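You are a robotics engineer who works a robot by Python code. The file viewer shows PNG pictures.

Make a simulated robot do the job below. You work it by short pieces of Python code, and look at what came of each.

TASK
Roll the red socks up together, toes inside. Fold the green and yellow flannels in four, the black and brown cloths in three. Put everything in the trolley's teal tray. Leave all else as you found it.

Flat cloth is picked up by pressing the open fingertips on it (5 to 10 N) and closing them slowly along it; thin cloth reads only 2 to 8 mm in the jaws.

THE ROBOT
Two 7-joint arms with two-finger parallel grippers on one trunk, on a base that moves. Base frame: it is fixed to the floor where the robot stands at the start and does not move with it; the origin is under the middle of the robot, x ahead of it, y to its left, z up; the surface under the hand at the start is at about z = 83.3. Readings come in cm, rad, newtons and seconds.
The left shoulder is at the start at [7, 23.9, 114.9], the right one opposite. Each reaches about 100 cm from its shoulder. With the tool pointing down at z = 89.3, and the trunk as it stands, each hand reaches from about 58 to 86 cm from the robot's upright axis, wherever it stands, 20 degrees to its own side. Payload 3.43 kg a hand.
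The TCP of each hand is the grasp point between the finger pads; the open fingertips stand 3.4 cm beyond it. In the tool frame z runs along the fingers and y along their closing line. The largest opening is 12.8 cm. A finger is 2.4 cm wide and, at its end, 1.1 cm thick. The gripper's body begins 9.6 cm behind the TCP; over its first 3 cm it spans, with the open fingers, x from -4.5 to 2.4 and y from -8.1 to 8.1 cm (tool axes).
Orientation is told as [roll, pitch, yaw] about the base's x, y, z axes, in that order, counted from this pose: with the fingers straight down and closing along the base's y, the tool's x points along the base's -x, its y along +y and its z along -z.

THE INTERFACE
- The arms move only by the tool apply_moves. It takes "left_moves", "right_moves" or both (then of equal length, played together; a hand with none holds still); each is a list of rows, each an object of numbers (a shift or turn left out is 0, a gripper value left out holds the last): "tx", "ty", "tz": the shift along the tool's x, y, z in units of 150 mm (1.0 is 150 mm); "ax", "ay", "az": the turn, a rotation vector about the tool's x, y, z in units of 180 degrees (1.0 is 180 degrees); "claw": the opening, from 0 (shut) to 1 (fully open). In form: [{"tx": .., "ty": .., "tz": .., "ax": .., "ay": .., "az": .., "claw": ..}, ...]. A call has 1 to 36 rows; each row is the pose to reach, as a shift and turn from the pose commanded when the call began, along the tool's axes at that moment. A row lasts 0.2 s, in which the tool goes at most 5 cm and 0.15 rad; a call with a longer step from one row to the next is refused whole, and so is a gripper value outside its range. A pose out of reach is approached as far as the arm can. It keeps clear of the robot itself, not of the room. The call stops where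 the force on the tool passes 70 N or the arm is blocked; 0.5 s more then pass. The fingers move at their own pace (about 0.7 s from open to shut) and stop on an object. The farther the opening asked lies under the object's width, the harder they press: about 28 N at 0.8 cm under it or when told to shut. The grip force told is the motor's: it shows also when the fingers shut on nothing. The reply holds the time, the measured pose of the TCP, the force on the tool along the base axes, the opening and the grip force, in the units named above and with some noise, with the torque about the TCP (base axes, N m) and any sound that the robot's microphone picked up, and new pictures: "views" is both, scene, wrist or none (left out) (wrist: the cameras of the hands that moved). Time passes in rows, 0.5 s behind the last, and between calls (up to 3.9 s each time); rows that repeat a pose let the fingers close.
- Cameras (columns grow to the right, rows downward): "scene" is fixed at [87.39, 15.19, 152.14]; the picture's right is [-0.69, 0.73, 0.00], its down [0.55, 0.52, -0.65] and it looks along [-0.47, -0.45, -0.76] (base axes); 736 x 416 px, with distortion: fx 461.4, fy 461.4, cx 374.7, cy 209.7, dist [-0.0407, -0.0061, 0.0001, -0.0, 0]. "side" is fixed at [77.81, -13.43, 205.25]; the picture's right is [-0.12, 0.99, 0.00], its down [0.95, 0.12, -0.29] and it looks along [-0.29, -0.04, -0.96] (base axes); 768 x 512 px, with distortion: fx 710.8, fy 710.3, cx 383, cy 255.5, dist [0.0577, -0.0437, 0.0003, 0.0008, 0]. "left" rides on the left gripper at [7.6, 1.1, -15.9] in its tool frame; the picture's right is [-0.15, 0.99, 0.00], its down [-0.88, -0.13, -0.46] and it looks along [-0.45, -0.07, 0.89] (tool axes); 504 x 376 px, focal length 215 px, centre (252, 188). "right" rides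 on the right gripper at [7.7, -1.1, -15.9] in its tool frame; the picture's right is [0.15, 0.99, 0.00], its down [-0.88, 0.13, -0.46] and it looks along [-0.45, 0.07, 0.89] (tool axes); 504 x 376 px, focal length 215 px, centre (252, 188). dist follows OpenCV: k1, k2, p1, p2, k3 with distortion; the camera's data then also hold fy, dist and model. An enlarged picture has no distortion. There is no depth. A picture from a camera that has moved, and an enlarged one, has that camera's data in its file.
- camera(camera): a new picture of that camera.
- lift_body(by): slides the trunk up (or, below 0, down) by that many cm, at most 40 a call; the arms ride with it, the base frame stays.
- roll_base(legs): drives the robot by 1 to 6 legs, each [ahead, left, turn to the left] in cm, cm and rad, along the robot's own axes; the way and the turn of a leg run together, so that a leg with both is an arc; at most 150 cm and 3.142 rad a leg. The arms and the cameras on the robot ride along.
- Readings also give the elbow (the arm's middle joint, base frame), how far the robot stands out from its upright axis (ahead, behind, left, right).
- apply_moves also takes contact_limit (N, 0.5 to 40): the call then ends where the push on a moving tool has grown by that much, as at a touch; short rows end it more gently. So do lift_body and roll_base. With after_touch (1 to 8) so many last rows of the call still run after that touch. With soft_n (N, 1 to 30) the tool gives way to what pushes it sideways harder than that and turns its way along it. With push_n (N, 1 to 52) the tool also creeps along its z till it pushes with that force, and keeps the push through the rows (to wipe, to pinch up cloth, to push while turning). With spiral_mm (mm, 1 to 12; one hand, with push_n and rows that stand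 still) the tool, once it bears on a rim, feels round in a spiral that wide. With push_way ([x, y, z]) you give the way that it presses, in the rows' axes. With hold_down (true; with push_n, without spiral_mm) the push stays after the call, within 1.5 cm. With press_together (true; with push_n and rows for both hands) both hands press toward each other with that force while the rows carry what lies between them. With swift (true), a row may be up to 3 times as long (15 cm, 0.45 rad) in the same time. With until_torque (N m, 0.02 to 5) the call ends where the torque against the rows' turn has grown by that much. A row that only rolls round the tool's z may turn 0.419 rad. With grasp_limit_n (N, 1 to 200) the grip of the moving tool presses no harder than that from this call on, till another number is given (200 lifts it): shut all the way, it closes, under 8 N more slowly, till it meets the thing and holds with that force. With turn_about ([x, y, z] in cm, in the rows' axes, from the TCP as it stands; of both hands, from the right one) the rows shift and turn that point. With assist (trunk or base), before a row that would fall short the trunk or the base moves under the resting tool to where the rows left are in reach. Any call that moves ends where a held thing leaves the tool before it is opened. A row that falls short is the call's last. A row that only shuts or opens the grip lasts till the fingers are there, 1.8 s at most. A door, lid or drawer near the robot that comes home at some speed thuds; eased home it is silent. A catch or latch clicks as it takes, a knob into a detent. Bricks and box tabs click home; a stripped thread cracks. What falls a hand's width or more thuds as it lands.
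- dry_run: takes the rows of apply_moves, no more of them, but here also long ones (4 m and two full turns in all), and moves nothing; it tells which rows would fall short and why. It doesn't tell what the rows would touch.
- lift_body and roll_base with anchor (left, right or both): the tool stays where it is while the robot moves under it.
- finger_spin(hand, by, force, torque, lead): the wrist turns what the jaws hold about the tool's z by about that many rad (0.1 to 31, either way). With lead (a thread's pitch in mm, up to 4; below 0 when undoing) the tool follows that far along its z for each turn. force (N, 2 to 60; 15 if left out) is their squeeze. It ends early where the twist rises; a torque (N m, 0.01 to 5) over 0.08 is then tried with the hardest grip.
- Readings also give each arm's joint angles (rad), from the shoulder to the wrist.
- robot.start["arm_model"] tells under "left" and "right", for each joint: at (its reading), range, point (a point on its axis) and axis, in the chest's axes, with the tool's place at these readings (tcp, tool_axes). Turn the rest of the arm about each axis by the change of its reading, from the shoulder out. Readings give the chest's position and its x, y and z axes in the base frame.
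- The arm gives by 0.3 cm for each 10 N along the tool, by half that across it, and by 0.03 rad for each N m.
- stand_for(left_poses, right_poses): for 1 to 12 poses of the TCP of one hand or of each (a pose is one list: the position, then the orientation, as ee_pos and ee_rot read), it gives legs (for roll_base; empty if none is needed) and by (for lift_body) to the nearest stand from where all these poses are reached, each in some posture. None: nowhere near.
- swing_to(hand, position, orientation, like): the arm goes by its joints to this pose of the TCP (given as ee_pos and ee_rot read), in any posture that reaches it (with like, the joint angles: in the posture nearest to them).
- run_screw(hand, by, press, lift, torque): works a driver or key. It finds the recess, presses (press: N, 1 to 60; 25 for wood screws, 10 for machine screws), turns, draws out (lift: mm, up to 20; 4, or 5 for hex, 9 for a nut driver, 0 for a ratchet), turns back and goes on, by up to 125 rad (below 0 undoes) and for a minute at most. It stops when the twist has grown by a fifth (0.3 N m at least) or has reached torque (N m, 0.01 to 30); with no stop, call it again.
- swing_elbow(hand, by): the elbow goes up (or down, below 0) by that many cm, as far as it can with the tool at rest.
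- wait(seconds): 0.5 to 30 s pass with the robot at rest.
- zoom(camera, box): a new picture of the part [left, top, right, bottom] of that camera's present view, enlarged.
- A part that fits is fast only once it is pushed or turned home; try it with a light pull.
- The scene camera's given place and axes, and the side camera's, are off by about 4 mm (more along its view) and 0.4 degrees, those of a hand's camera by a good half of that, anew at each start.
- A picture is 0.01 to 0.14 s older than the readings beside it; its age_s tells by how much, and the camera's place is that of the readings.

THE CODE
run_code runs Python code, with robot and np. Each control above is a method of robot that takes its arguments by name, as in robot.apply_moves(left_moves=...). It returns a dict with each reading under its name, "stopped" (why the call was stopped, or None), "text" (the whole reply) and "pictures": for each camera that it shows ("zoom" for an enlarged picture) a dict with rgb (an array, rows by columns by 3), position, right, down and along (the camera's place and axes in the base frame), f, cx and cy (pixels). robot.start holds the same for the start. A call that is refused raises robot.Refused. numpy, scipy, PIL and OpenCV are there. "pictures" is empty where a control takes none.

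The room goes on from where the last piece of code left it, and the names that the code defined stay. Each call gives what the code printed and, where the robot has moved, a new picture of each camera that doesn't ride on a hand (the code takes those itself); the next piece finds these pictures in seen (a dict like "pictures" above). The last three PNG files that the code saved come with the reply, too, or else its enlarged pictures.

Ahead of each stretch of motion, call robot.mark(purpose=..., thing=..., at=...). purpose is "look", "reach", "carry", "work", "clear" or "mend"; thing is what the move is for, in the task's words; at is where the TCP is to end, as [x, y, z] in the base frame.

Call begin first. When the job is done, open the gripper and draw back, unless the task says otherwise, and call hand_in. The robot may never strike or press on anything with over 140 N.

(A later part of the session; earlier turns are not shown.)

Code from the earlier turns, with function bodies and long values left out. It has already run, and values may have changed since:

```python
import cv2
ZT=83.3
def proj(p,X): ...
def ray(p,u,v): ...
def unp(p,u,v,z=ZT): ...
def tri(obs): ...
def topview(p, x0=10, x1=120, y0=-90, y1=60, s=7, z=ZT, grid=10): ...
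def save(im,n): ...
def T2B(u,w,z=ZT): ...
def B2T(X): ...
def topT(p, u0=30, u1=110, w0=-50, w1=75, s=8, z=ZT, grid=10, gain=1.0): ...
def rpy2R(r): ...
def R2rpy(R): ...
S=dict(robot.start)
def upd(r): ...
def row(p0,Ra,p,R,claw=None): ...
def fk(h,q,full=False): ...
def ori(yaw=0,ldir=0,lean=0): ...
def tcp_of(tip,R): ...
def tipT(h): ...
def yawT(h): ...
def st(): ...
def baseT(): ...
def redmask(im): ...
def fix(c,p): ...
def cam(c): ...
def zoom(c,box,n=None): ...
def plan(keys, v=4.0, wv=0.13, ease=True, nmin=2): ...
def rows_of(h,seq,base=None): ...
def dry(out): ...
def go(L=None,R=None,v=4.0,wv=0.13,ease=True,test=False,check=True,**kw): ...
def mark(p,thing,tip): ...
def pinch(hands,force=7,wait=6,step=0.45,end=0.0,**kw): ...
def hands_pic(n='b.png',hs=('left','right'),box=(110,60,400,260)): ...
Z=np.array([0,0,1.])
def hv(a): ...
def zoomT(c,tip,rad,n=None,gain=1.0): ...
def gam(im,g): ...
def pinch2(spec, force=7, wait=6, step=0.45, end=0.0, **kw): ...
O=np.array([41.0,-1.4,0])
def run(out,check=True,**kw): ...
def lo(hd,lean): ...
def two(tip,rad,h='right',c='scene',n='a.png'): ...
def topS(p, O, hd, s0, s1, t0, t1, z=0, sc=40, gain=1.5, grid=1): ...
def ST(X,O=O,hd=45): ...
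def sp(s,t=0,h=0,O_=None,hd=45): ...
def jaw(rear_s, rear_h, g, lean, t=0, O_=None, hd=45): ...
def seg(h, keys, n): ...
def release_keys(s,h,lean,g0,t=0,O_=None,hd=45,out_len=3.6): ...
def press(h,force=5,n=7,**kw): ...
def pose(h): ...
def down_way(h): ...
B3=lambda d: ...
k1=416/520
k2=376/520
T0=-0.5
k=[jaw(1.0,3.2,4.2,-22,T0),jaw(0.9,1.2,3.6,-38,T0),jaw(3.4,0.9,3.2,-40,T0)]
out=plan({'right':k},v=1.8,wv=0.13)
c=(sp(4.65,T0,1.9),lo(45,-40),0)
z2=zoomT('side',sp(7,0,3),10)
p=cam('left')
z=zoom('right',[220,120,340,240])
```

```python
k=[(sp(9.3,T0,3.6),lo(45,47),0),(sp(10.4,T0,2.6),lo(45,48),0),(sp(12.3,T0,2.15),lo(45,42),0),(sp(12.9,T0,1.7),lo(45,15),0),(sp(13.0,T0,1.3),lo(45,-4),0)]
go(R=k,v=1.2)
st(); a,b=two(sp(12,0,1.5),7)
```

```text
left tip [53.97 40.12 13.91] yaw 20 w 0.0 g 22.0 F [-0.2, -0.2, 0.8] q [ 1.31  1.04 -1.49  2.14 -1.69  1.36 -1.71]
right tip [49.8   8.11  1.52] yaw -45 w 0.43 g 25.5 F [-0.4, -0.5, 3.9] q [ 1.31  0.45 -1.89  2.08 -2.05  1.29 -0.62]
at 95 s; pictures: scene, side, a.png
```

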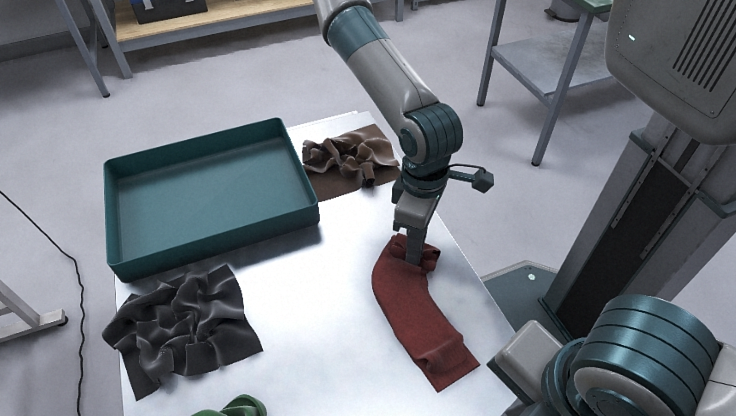

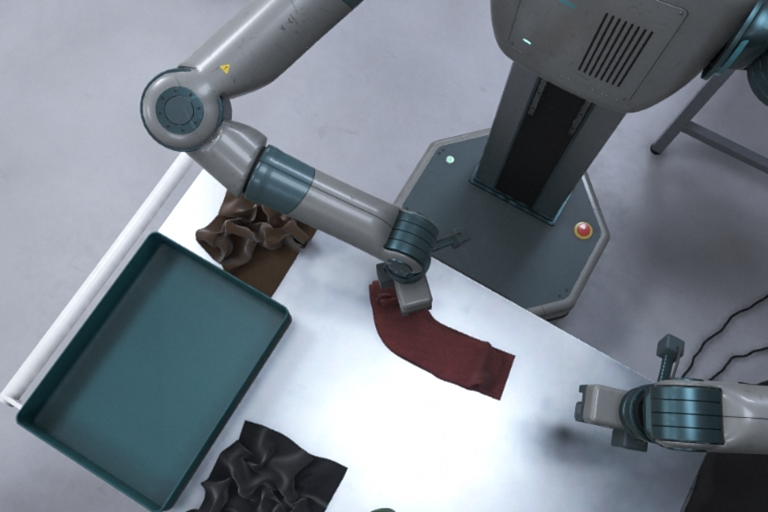

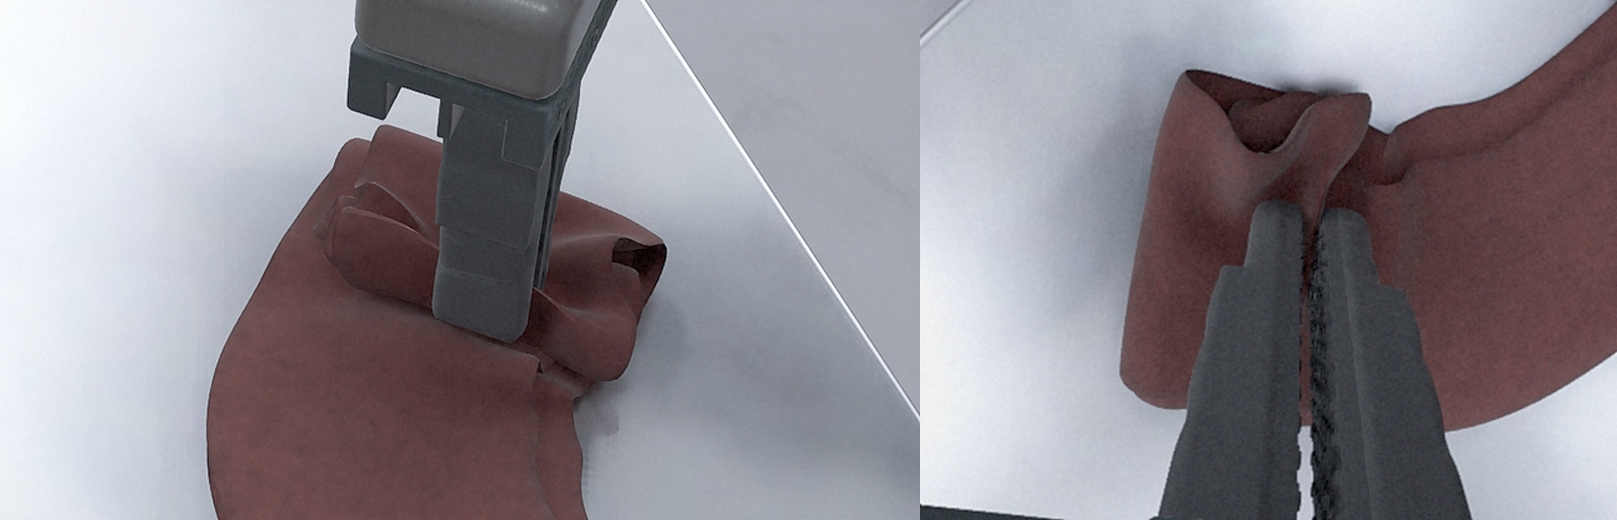

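```python
PRESSED={'right':4}
k=[(sp(13.0,T0,1.45),lo(45,-4),0.45),jaw(12.8,1.75,0.9,-4,T0),jaw(12.8,1.9,4.0,-6,T0),jaw(13.6,2.5,4.5,-6,T0),jaw(15.0,2.5,4.5,-6,T0),jaw(15.6,4.0,4.5,-6,T0),jaw(13,8,5,-10,T0)]
run({'right':seg('right',k,[1,3,2,2,2,3])}); PRESSED={}
st(); a,b=two(sp(12,0,1.5),7)
save(np.vstack([topS(p,O,45,2,34,-14,8,z=1.5,sc=28) for p in (zoomT('right',sp(14,-2),16),zoomT('scene',sp(16,-4),18))]),'b.png')
```

```text
left tip [53.98 40.13 13.91] yaw 20 w 0.0 g 22.0 F [-0.5, -0.5, 0.8] q [ 1.31  1.04 -1.49  2.14 -1.69  1.36 -1.71]
right tip [51.64  9.87  8.33] yaw -45 w 4.83 g 0.0 F [-0.4, -0.3, -0.4] q [ 1.39  0.47 -1.8   2.18 -2.04  1.32 -0.57]
at 98 s; pictures: scene, side, a.png, b.png
```

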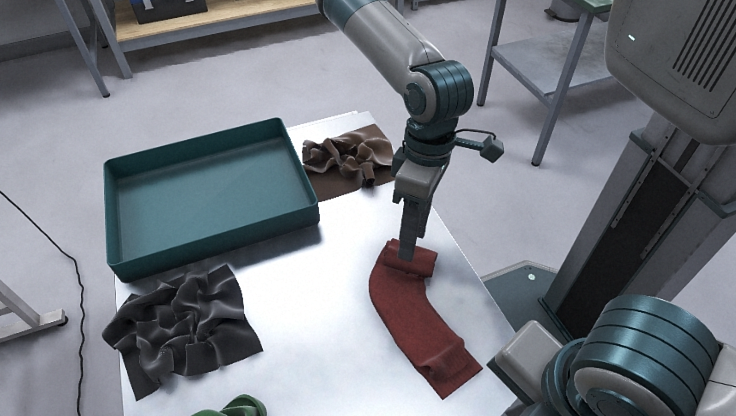

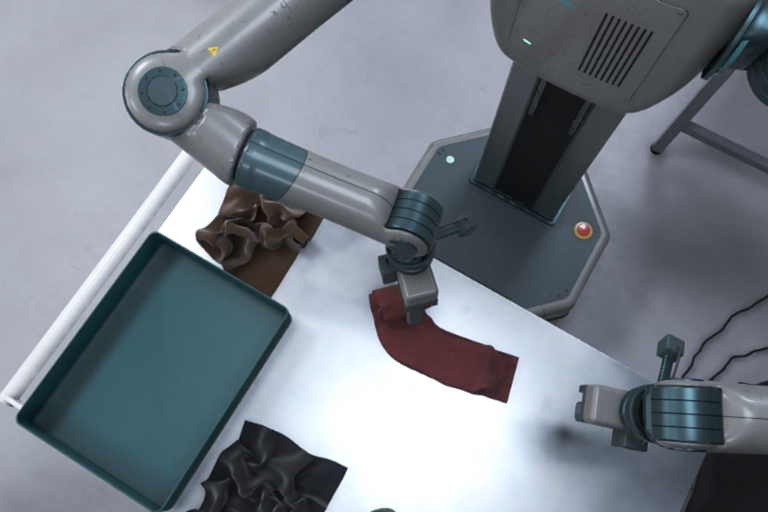

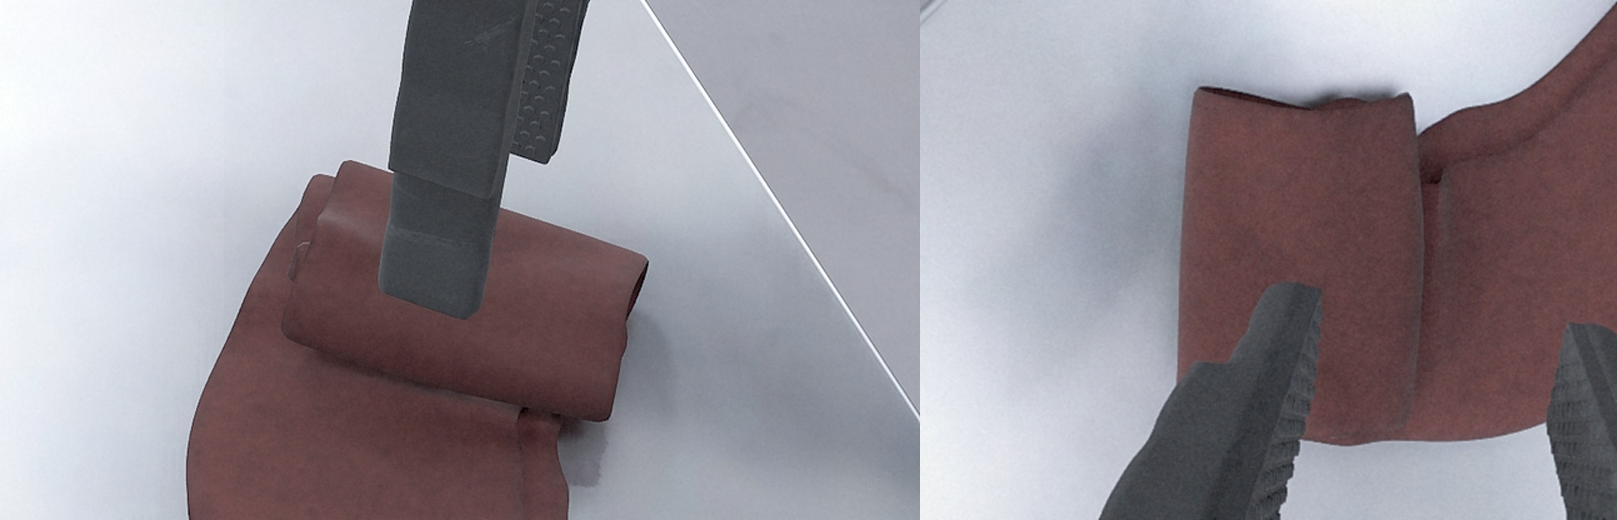

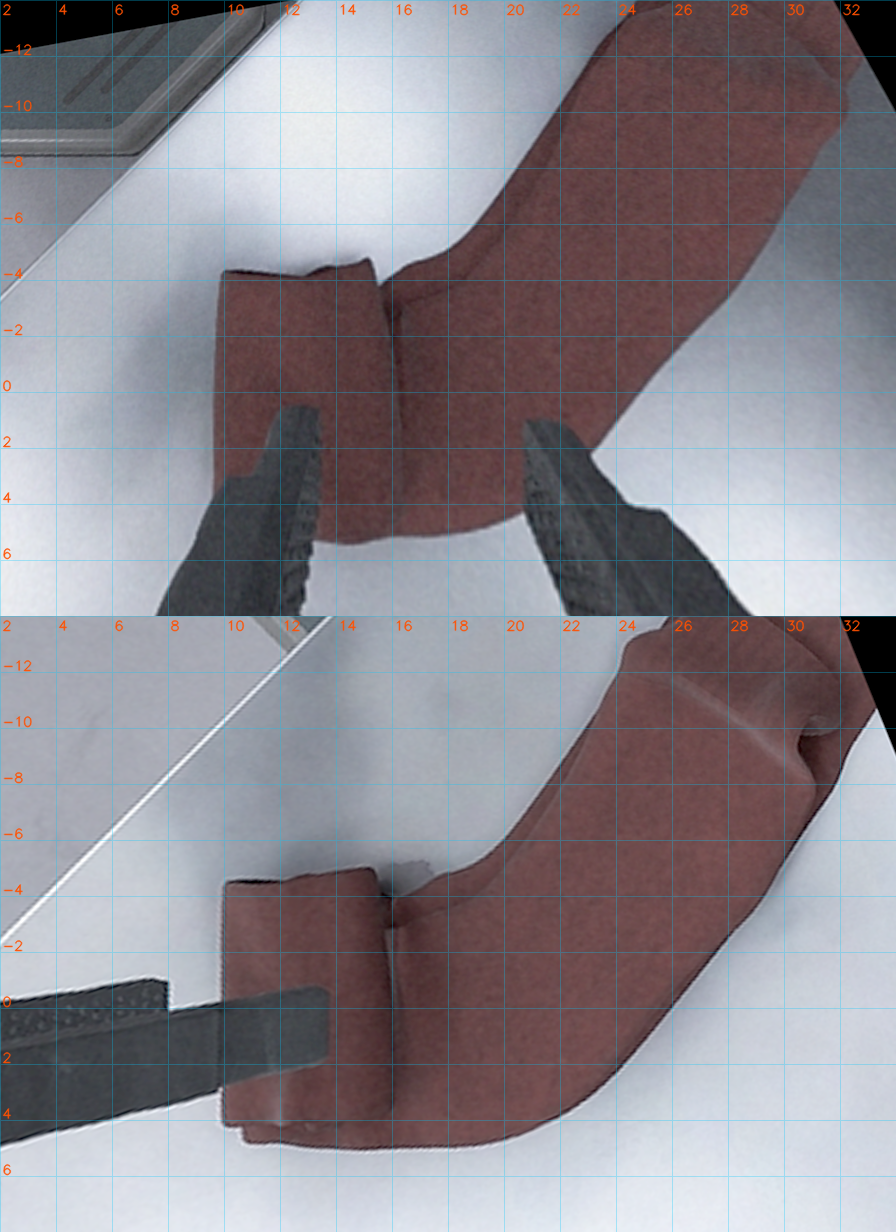

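```python
def jawP(Pr,rear_h,g,lean,hd):
    a=np.radians(lean); return (np.array([Pr[0],Pr[1],0])+g/2*np.cos(a)*hv(hd)+(rear_h-g/2*np.sin(a))*Z,lo(hd,lean),g)
def grip_crease(Prear,hd,top,lean=-35,g=3.0,hand='right'):
    # Prear: rear edge of the roll on its centre line
    e=hv(hd); a=np.radians(lean); rh=0.12+1.1*np.sin(-a)
    k=[jawP(Prear-1.6*e,top+1.5,g+0.6,lean*0.85,hd),jawP(Prear-1.3*e,rh+0.25,g+0.4,lean,hd),jawP(Prear+0.4*e,rh,g,lean,hd)]
    out=plan({hand:k},v=[3,1.8,1.2],wv=0.13)
    c=(k[-1][0]-0.4*e,k[-1][1],0)
    out[hand]+=seg(hand,[k[-1],(c[0],c[1],0.8),c,c],[3,1,1]); run(out); return c[0]
mark('work','red socks',sp(20,-2,3))
G=grip_crease(sp(9.8,-0.1,0),45,2.4,lean=-33,g=3.2); st()
n=hv(58.5); G0=G*np.array([1,1,0])
if S['right_gripper_width']>0.25:
    go(R=[(G0+0.9*n+3.6*Z,lo(51,-20),0),(G0+3.4*n+5.2*Z,lo(60,0),0),(G0+6.5*n+5.0*Z,lo(70,20),0)],v=1.4)
st(); a,b=two(sp(16,-1,2.5),8)
```

```text
left tip [53.99 40.08 13.92] yaw 20 w 0.0 g 21.8 F [-0.2, -0.9, 0.6] q [ 1.31  1.04 -1.49  2.14 -1.69  1.36 -1.71]
right tip [48.71  6.55  1.62] yaw -45 w 0.49 g 28.1 F [-0.9, -0.5, -0.5] q [ 1.07  0.74 -1.89  2.34 -2.83  1.09 -0.46]
left tip [54.   40.13 13.89] yaw 20 w 0.0 g 22.2 F [-0.1, -0.4, 0.7] q [ 1.31  1.04 -1.49  2.14 -1.69  1.36 -1.7 ]
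right tip [52.18 12.1   5.01] yaw -20 w 0.43 g 27.8 F [0.3, 0.1, -0.1] q [ 1.48  0.08 -1.98  1.69 -1.58  1.49 -1.16]
at 104 s; pictures: scene, side, a.png
```

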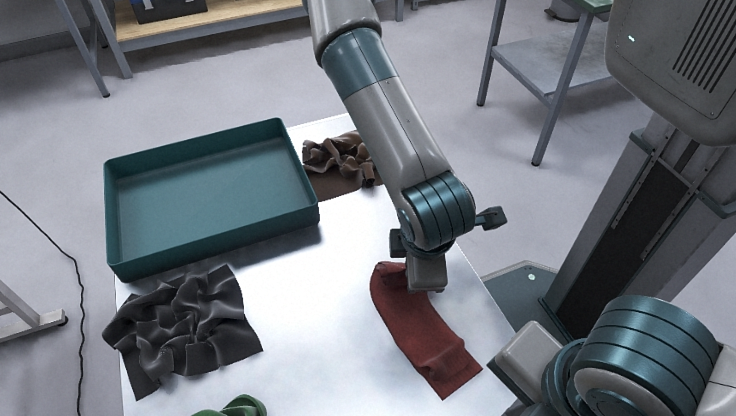

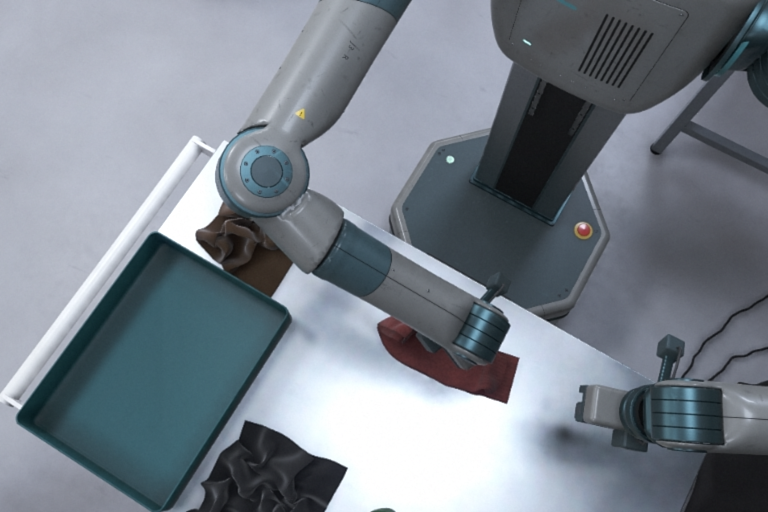

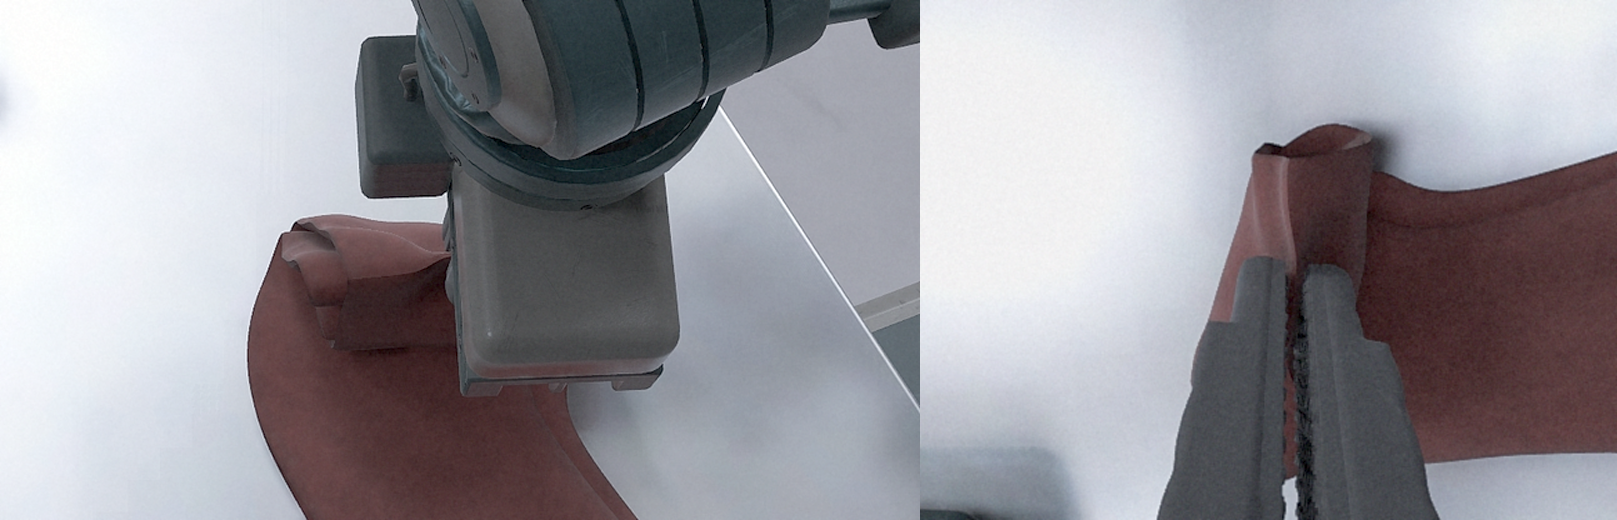

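```python
def finish_flip(P1,hd,top,hand='right'):
    # P1: where the gripped crease lands; rear fingertip then smooths it over
    e=hv(hd)
    k=[(P1+(top-0.5)*Z,lo(hd,0),0.45),jawP(P1-0.2*e,top-0.4,0.9,-2,hd),jawP(P1-0.2*e,top-0.2,4.0,-6,hd),jawP(P1+0.7*e,top+0.2,4.5,-6,hd),jawP(P1+1.9*e,top+0.2,4.5,-6,hd),jawP(P1+2.2*e,top+1.8,4.5,-8,hd),jawP(P1-1.5*e,top+4.5,4.5,-15,hd)]
    return seg(hand,k,[1,3,2,2,2,3])
P1=G0+9.6*n+0.3*hv(162)
out=plan({'right':[(G0+8.2*n+4.0*Z,lo(72,38),0),(P1-0.3*n+2.9*Z,lo(73,30),0),(P1+2.4*Z,lo(73,0),0)]},v=1.3)
out['right']+=finish_flip(P1,73,2.9)
run(out); st(); a,b=two(P1+Z,8)
save(np.vstack([topT(p,40,64,2,36,s=25,grid=2,z=ZT+1.8,gain=1.5) for p in (zoomT('right',P1,16),zoomT('scene',P1+5*hv(90),18))]),'b.png')
```

```text
left tip [54.01 40.19 13.86] yaw 20 w 0.0 g 22.0 F [-0.3, -0.1, 0.8] q [ 1.31  1.04 -1.49  2.14 -1.69  1.36 -1.71]
right tip [53.83 15.5   7.95] yaw -17 w 4.56 g 0.0 F [-0.2, 0.4, -0.2] q [ 1.45  0.4  -1.87  2.04 -1.96  1.08 -1.11]
at 110 s; pictures: scene, side, a.png, b.png
```

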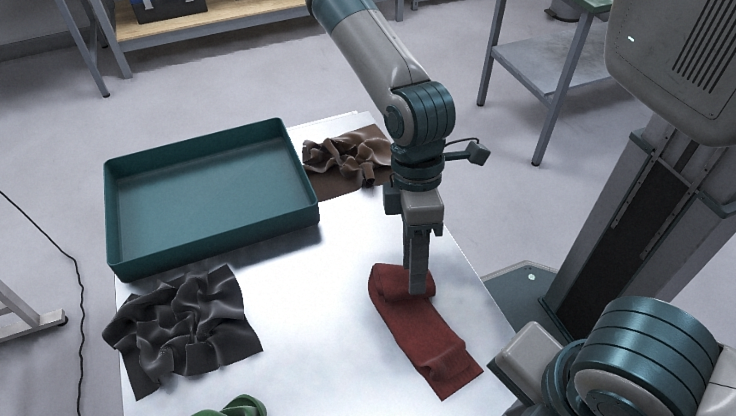

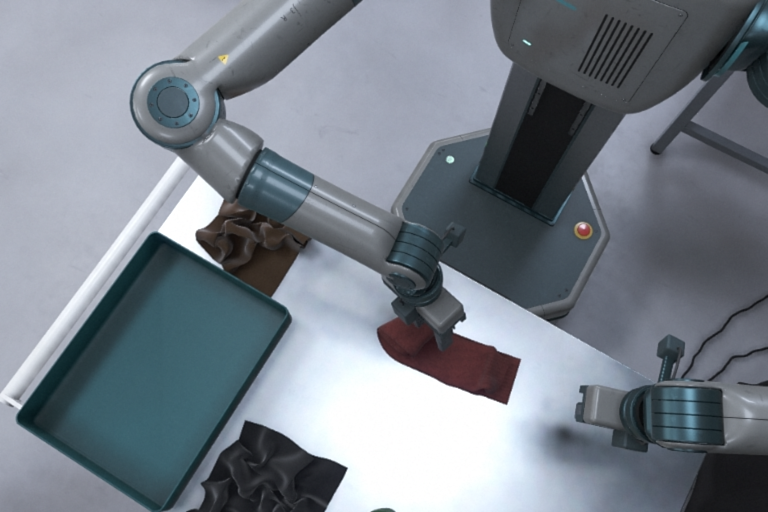

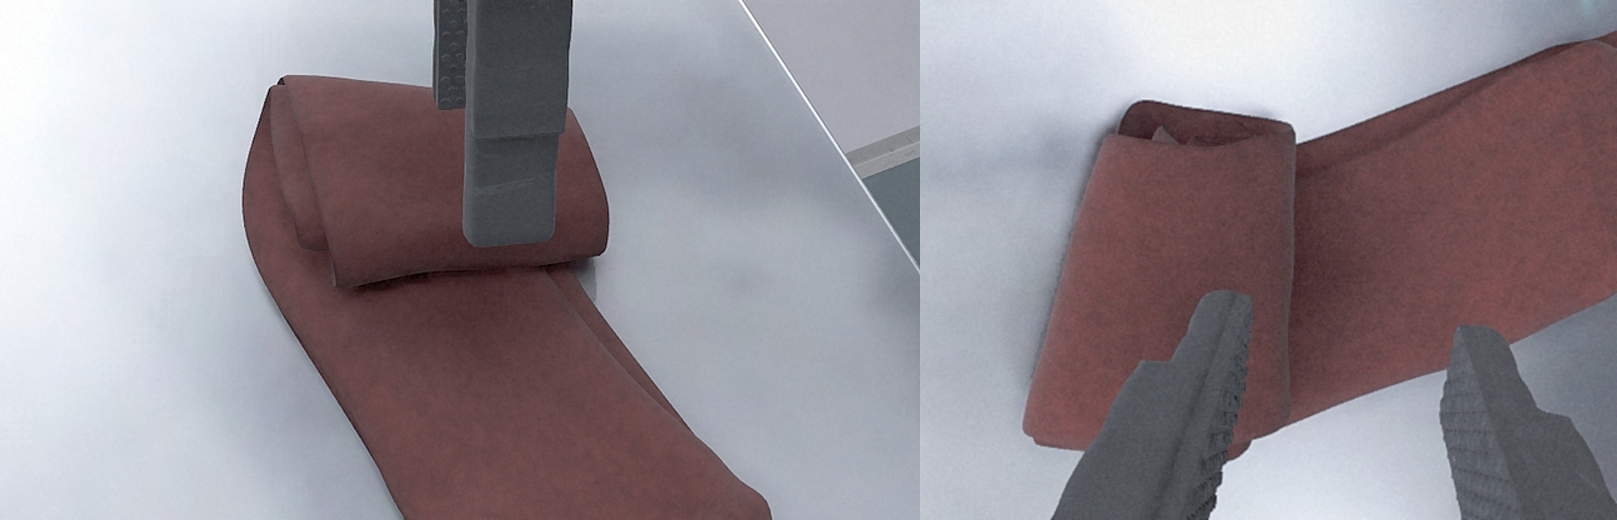

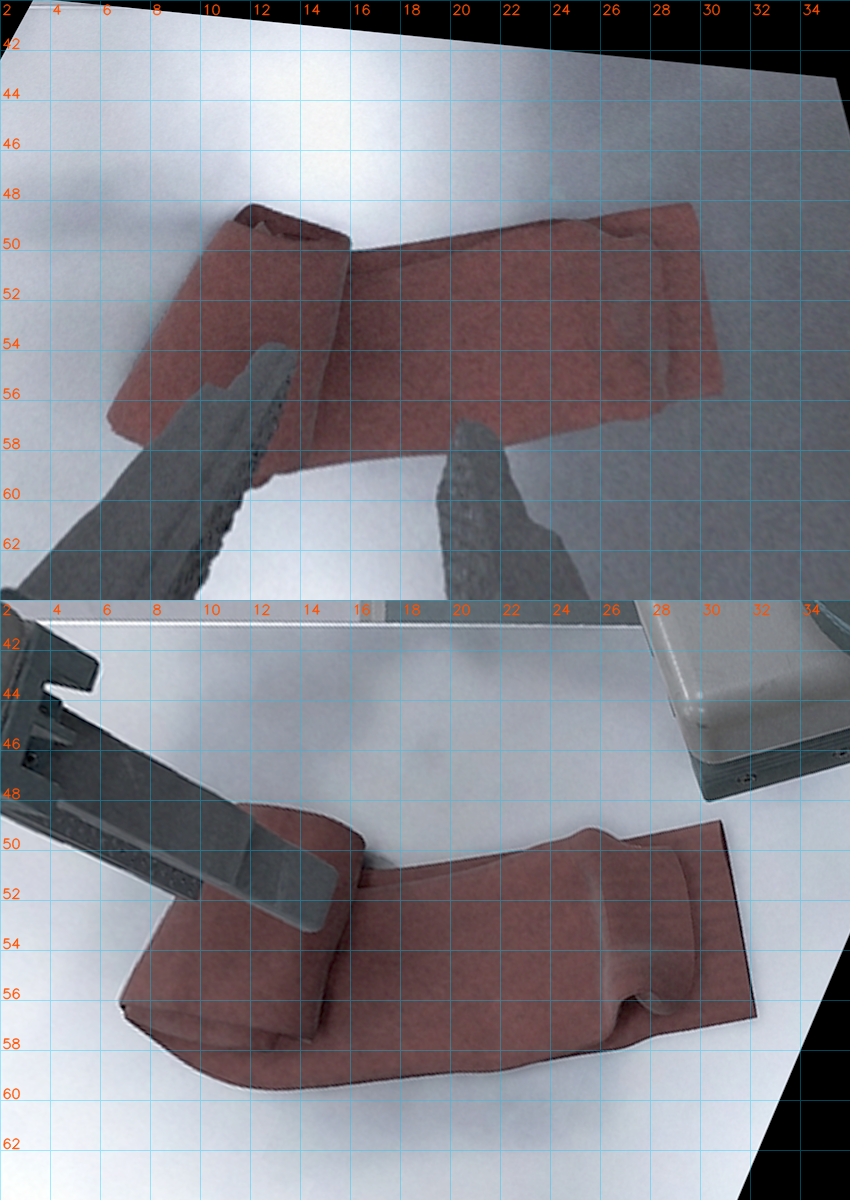

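```python
def flip(Prear,hd0,P1,hd1,top,rad,top1,g=3.6,lean=-33,hand='right',look=True):
    G=grip_crease(np.array([*Prear,0.]),hd0,top,lean=lean,g=g,hand=hand); w=S[hand+'_gripper_width']; print('jaws',w)
    if w<0.25: return
    G0=G*np.array([1,1,0]); P1=np.array([*P1,0.]); d=P1-G0; H=lambda f: hd0+(hd1-hd0)*f
    k=[(G0+0.09*d+(0.68*rad)*Z,lo(H(.2),-20),0),(G0+0.35*d+rad*Z,lo(H(.55),0),0),(G0+0.66*d+0.98*rad*Z,lo(H(.9),22),0),(G0+0.85*d+(0.45*rad+0.55*top1+0.1)*Z,lo(hd1,36),0),(G0+0.97*d+top1*Z,lo(hd1,27),0),(P1+(top1-0.5)*Z,lo(hd1,0),0)]
    out=plan({hand:k},v=1.5); out[hand]+=finish_flip(P1,hd1,top1,hand); run(out)
mark('work','red socks',(54.8,21.4,3))
flip((53.0,8.8),63,(54.7,21.2),105,3.0,6.0,3.4,g=3.8)
st(); P1=tipT('right')*np.array([1,1,0]); a,b=two(P1+Z-2*hv(90),8)
save(np.vstack([topT(p,42,66,8,38,s=25,grid=2,z=ZT+2.2,gain=1.5) for p in (zoomT('right',P1,16),zoomT('scene',P1+2*hv(90),16))]),'b.png')
```

```text
jaws 0.86
Traceback (most recent call last):
  File "code37", line 9, in <module>
    flip((53.0,8.8),63,(54.7,21.2),105,3.0,6.0,3.4,g=3.8)
    ~~~~^^^^^^^^^^^^^^^^^^^^^^^^^^^^^^^^^^^^^^^^^^^^^^^^^
  File "code37", line 7, in flip
    out=plan({hand:k},v=1.5); out[hand]+=finish_flip(P1,hd1,top1,hand); run(out)
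                                                                        ~~~^^^^^
  File "code16", line 5, in run
    if 'fall short' in t: raise RuntimeError('DRY: '+t)
                          ^^^^^^^^^^^^^^^^^^^^^^^^^^^^^
RuntimeError: DRY: right hand would fall short: row 12, 13 (row 12: the arm would meet the other arm; short by 1.2 cm and 0.087 rad; another posture of the arm reaches the last pose; with assist the robot looks for a place from which the rows are in reach)
at 113 s; pictures: scene, side
```

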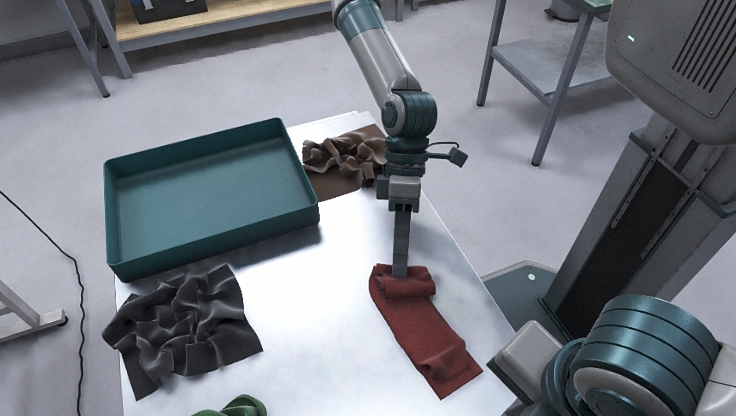

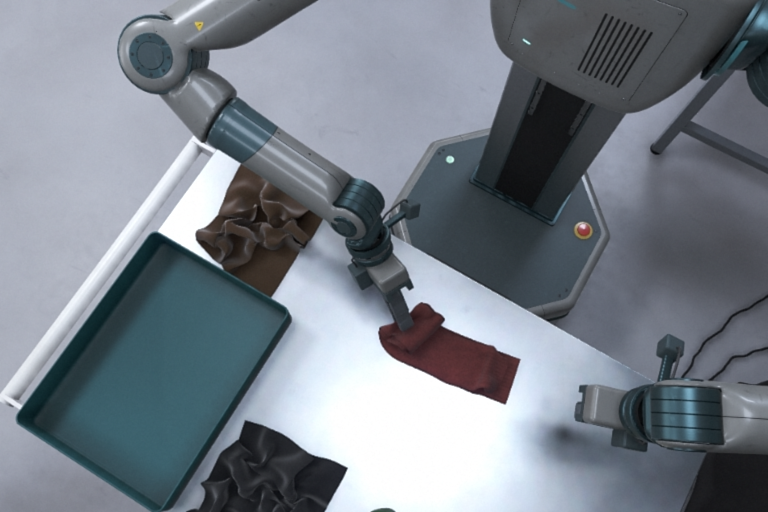

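```python
def flip_rest(P1,hd0,hd1,rad,top1,hand='right'):
    G0=tipT(hand)*np.array([1,1,0]); P1=np.array([*P1,0.]); d=P1-G0; H=lambda f: hd0+(hd1-hd0)*f
    k=[(G0+0.09*d+(0.68*rad)*Z,lo(H(.2),-20),0),(G0+0.35*d+rad*Z,lo(H(.55),0),0),(G0+0.66*d+0.98*rad*Z,lo(H(.9),22),0),(G0+0.85*d+(0.45*rad+0.55*top1+0.1)*Z,lo(hd1,34),0),(G0+0.97*d+top1*Z,lo(hd1,25),0),(P1+(top1-0.5)*Z,lo(hd1,0),0)]
    out=plan({hand:k},v=1.5); out[hand]+=finish_flip(P1,hd1,top1,hand); return out
def merge(*outs):
    o={}
    for x in outs: o.update(x)
    N=max(len(s) for s in o.values())
    return {h:s+[s[-1]]*(N-len(s)) for h,s in o.items()}
oL=plan({'left':[((79,47,21),ori(15),0)]},v=3.5)
run(merge(flip_rest((54.7,21.2),63,105,6.0,3.4),oL))
st(); P1=tipT('right')*np.array([1,1,0]); a,b=two(P1+Z-2*hv(90),8)
save(np.vstack([topT(p,42,66,8,38,s=25,grid=2,z=ZT+2.2,gain=1.5) for p in (zoomT('right',P1,16),zoomT('side',P1+2*hv(90),16))]),'b.png')
Lf=zoom('left',[0,0,504,300]); save(cv2.resize(Lf['rgb'],None,fx=2,fy=2,interpolation=cv2.INTER_CUBIC),'c.png')
```

```text
left tip [79.03 47.03 20.98] yaw 15 w 0.0 g 21.8 F [-0.4, -0.3, 0.0] q [ 1.52  0.65 -1.49  1.18 -1.63  1.6  -2.34]
right tip [54.55 21.81  8.53] yaw 15 w 4.54 g 0.1 F [-0.6, 0.4, -0.6] q [ 1.44  0.26 -1.81  1.82 -1.7   1.08 -1.81]
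at 120 s; pictures: scene, side, a.png, b.png, c.png
```

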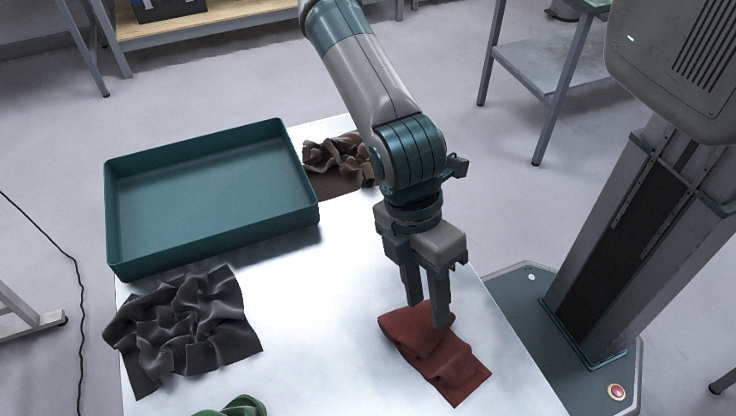

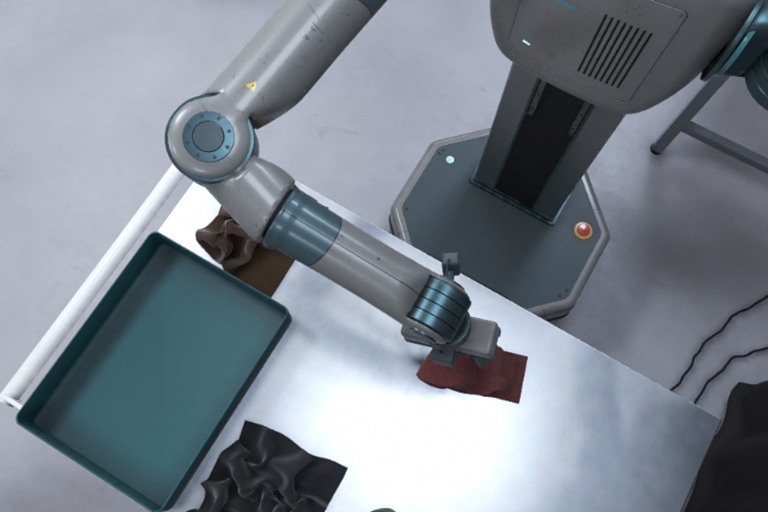

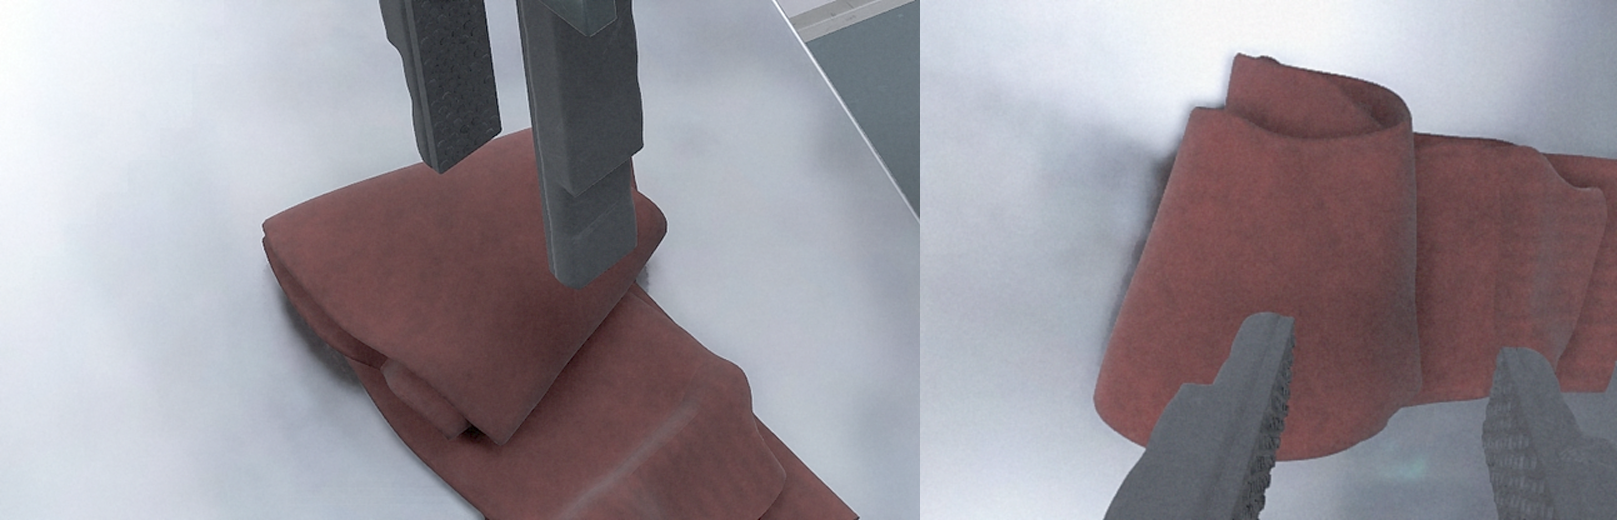

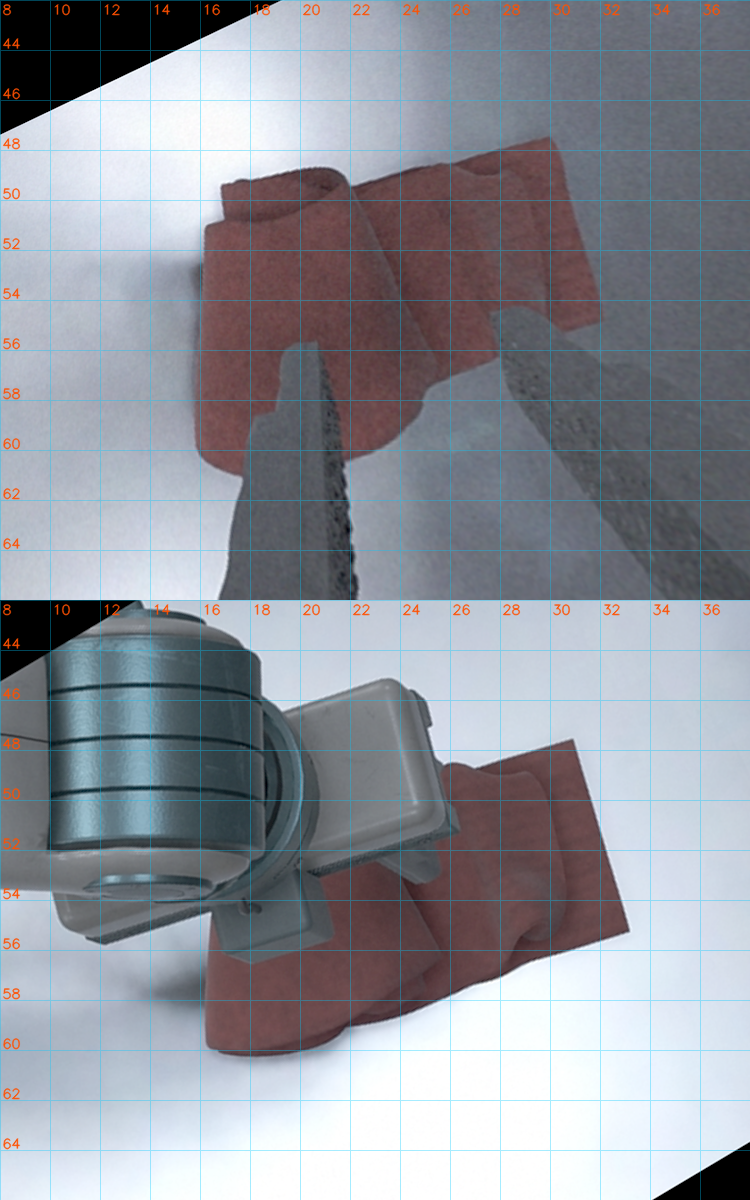

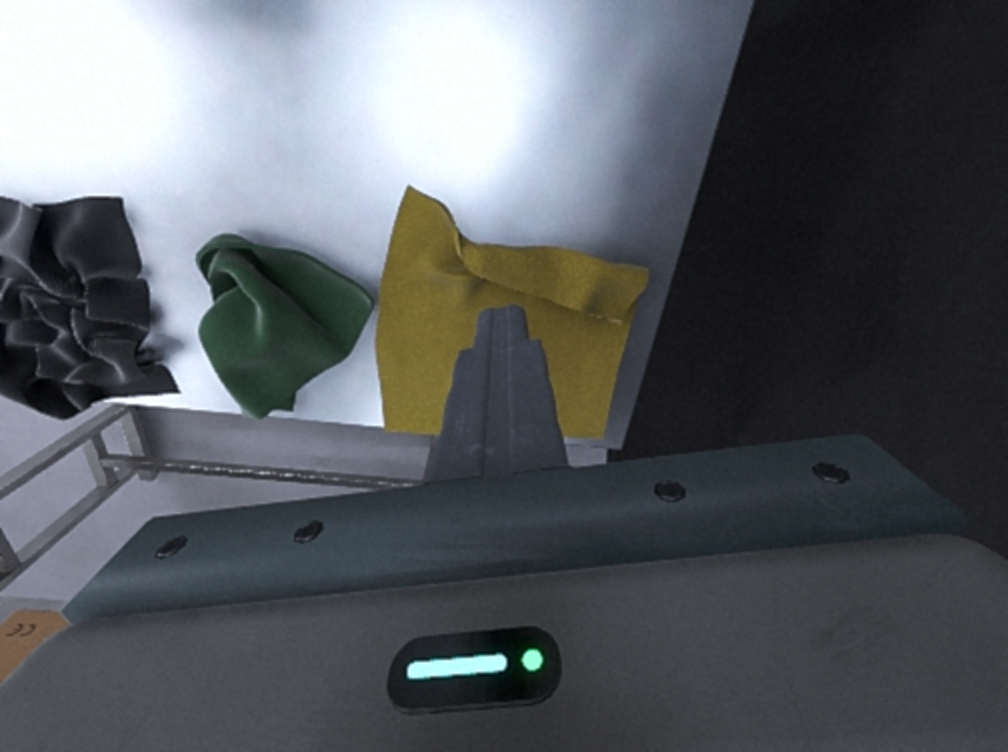

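```python
mark('work','red socks',(52.6,28.6,3.5))
G=grip_crease(np.array([55.2,15.9,0.]),92,3.4,lean=-30,g=4.2); print(S['right_gripper_width'])
assert S['right_gripper_width']>0.25
run(flip_rest((52.7,28.4),92,114,6.8,3.8))
st(); P1=tipT('right')*np.array([1,1,0]); a,b=two(P1+Z-2*hv(100),8)
save(np.vstack([topT(p,42,64,14,44,s=25,grid=2,z=ZT+2.2,gain=1.5) for p in (zoomT('right',P1,16),zoomT('side',P1,16))]),'b.png')
save(topT(Lf,70,104,10,66,s=22,grid=5,z=ZT+0.4,gain=1.3),'c.png')
```

```text
0.84
left tip [79.05 46.92 21.02] yaw 15 w 0.0 g 22.2 F [0.2, 0.0, -0.2] q [ 1.52  0.64 -1.49  1.18 -1.63  1.6  -2.34]
right tip [52.35 29.02  8.86] yaw 24 w 4.54 g 0.0 F [-0.6, 0.6, -0.9] q [ 1.38  0.1  -1.73  1.71 -1.69  1.18 -1.94]
at 134 s; pictures: scene, side, a.png, b.png, c.png
```

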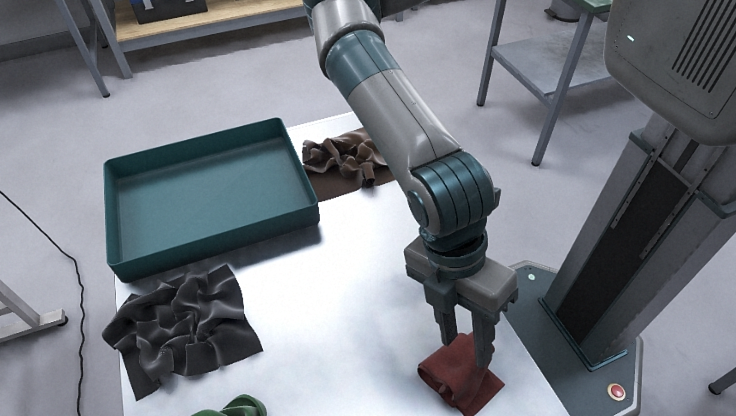

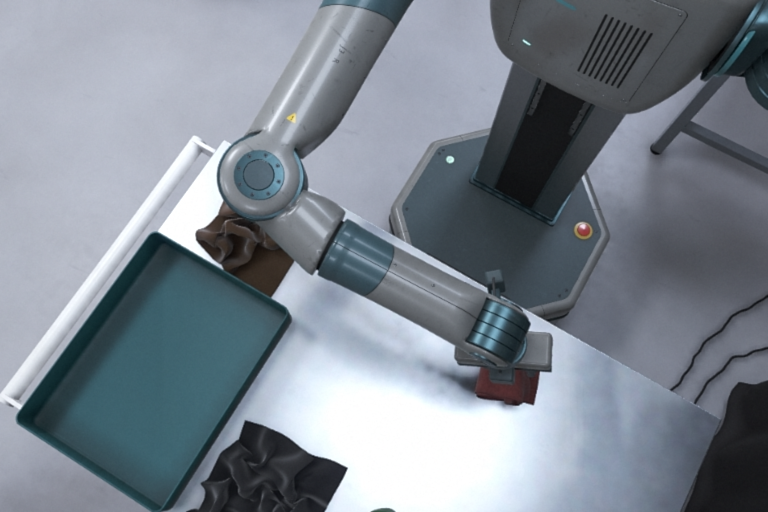

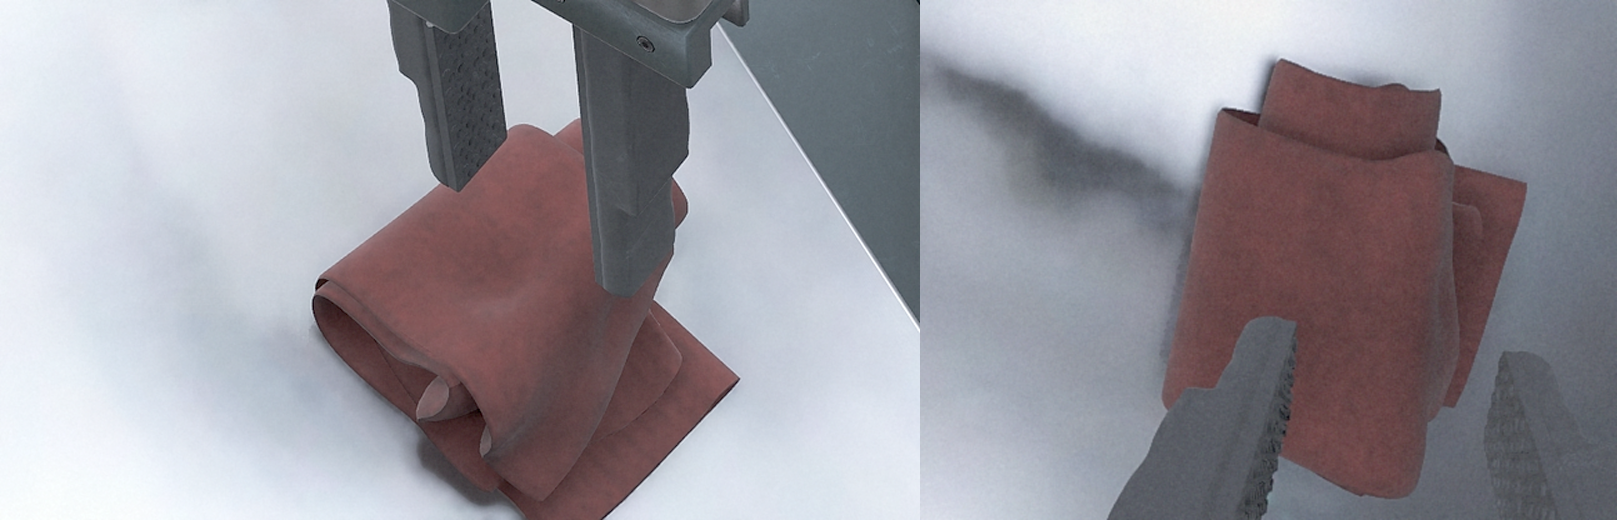

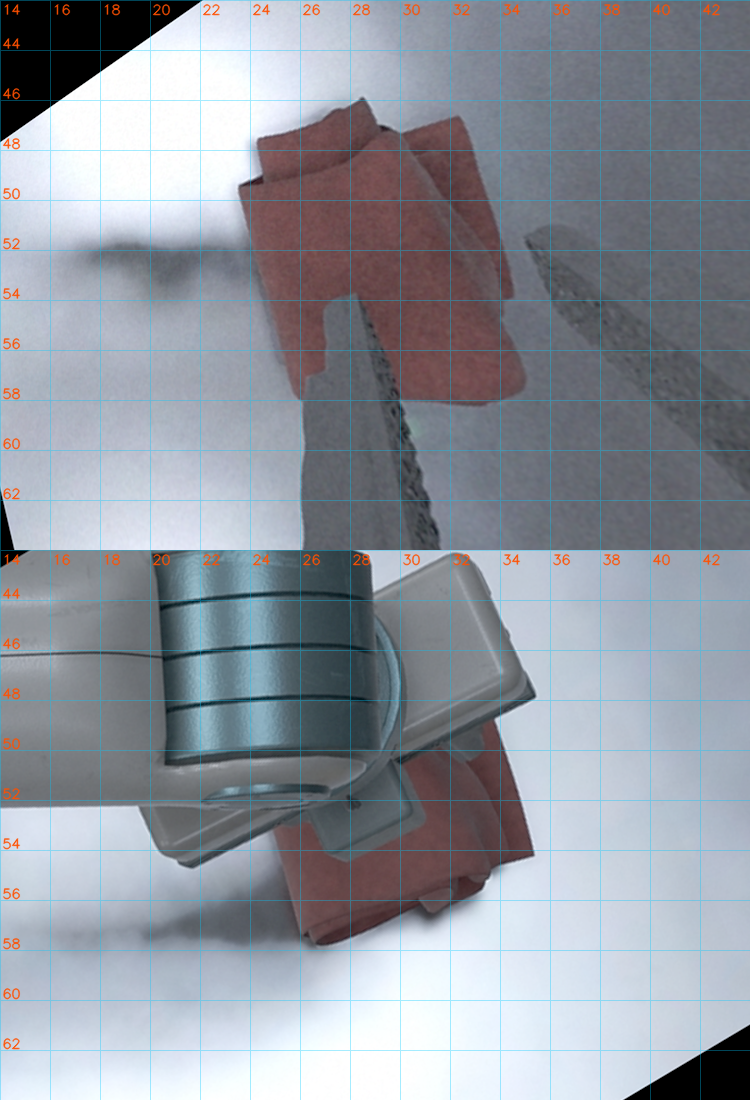

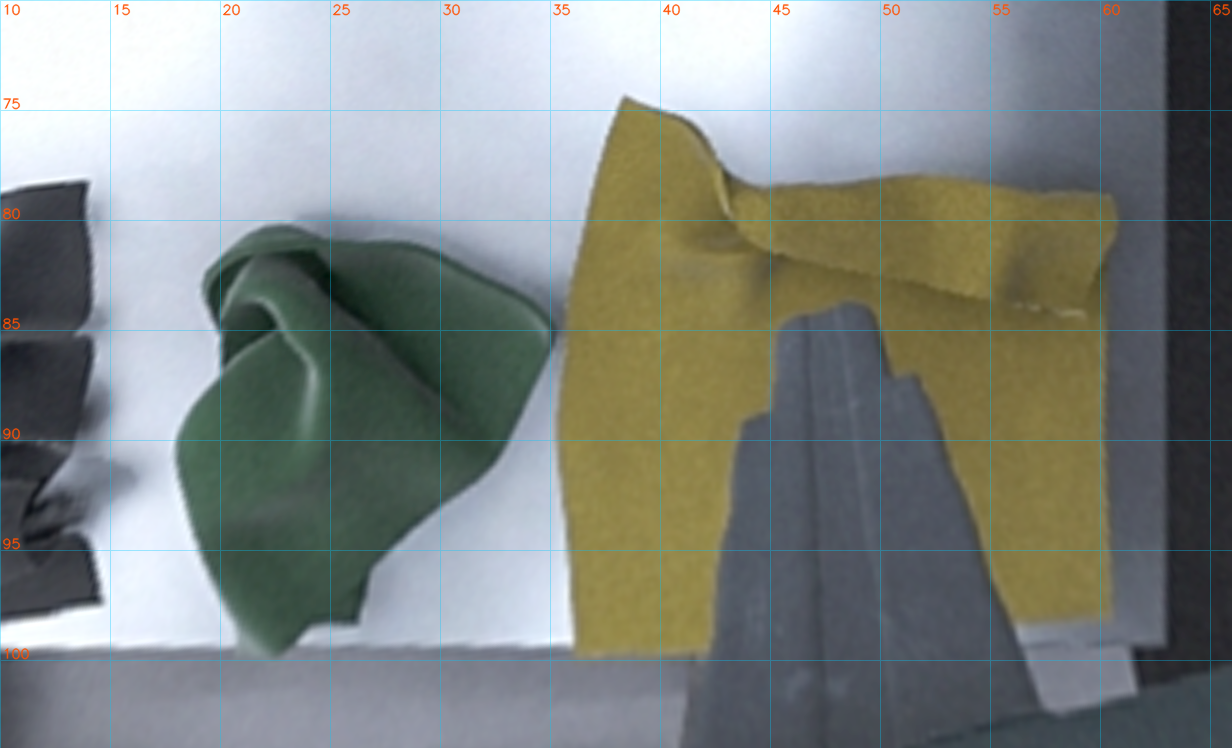

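```python
def triT(a,pa,b,pb):
    X,e=tri([(a,pa[0]*k1,pa[1]*k1),(b,(pb[0]-920)*k2,pb[1]*k2)]); t=B2T(X); t[2]-=ZT; return t,round(e[0],2)
for nm,pa,pb in [('front far',(543,500),(1405,495)),('front near',(688,208),(1448,155)),('rear near',(515,125),(1224,110)),('rear far',(315,285),(1163,400)),('cuff near',(740,378),(1527,183))]:
    print(nm,triT(a,pa,b,pb))
def lof(hd,lean): return ori(hd-270,hd,lean)     # same closing line, hand turned half round
def tryp(h,keys):
    out=plan({h:keys}); print(len(out[h]),dry(out))
tryp('right',[((51,33,12),ori(-66,115,15),4),((51.5,32,5),lof(115,33),4),((52,31,2.5),lof(115,33),0),((54,28,18),lof(125,35),0),((80,-10,18),lof(175,38),0),((92,-15,8),lof(180,38),0),((91,-15,3.5),lof(180,30),0),((91,-15,3.2),lof(180,10),0)])
```

```text
front far (array([55.88, 34.4 ,  4.46]), np.float64(1.13))
front near (array([46.93, 29.2 ,  4.32]), np.float64(0.41))
rear near (array([49.29, 23.86,  1.78]), np.float64(0.24))
rear far (array([57.7 , 26.11,  2.04]), np.float64(0.29))
cuff near (array([46.44, 33.4 ,  0.27]), np.float64(0.1))
59 right hand would fall short: row 16, 17, 18, 19, 20 (row 16: the arm would meet the robot's body; short by 1.1 cm and 0.175 rad; the last pose is in reach with the trunk moved by -5.0 cm; with assist the robot looks for a place from which the rows are in reach)
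at 134 s; pictures: scene, side
```

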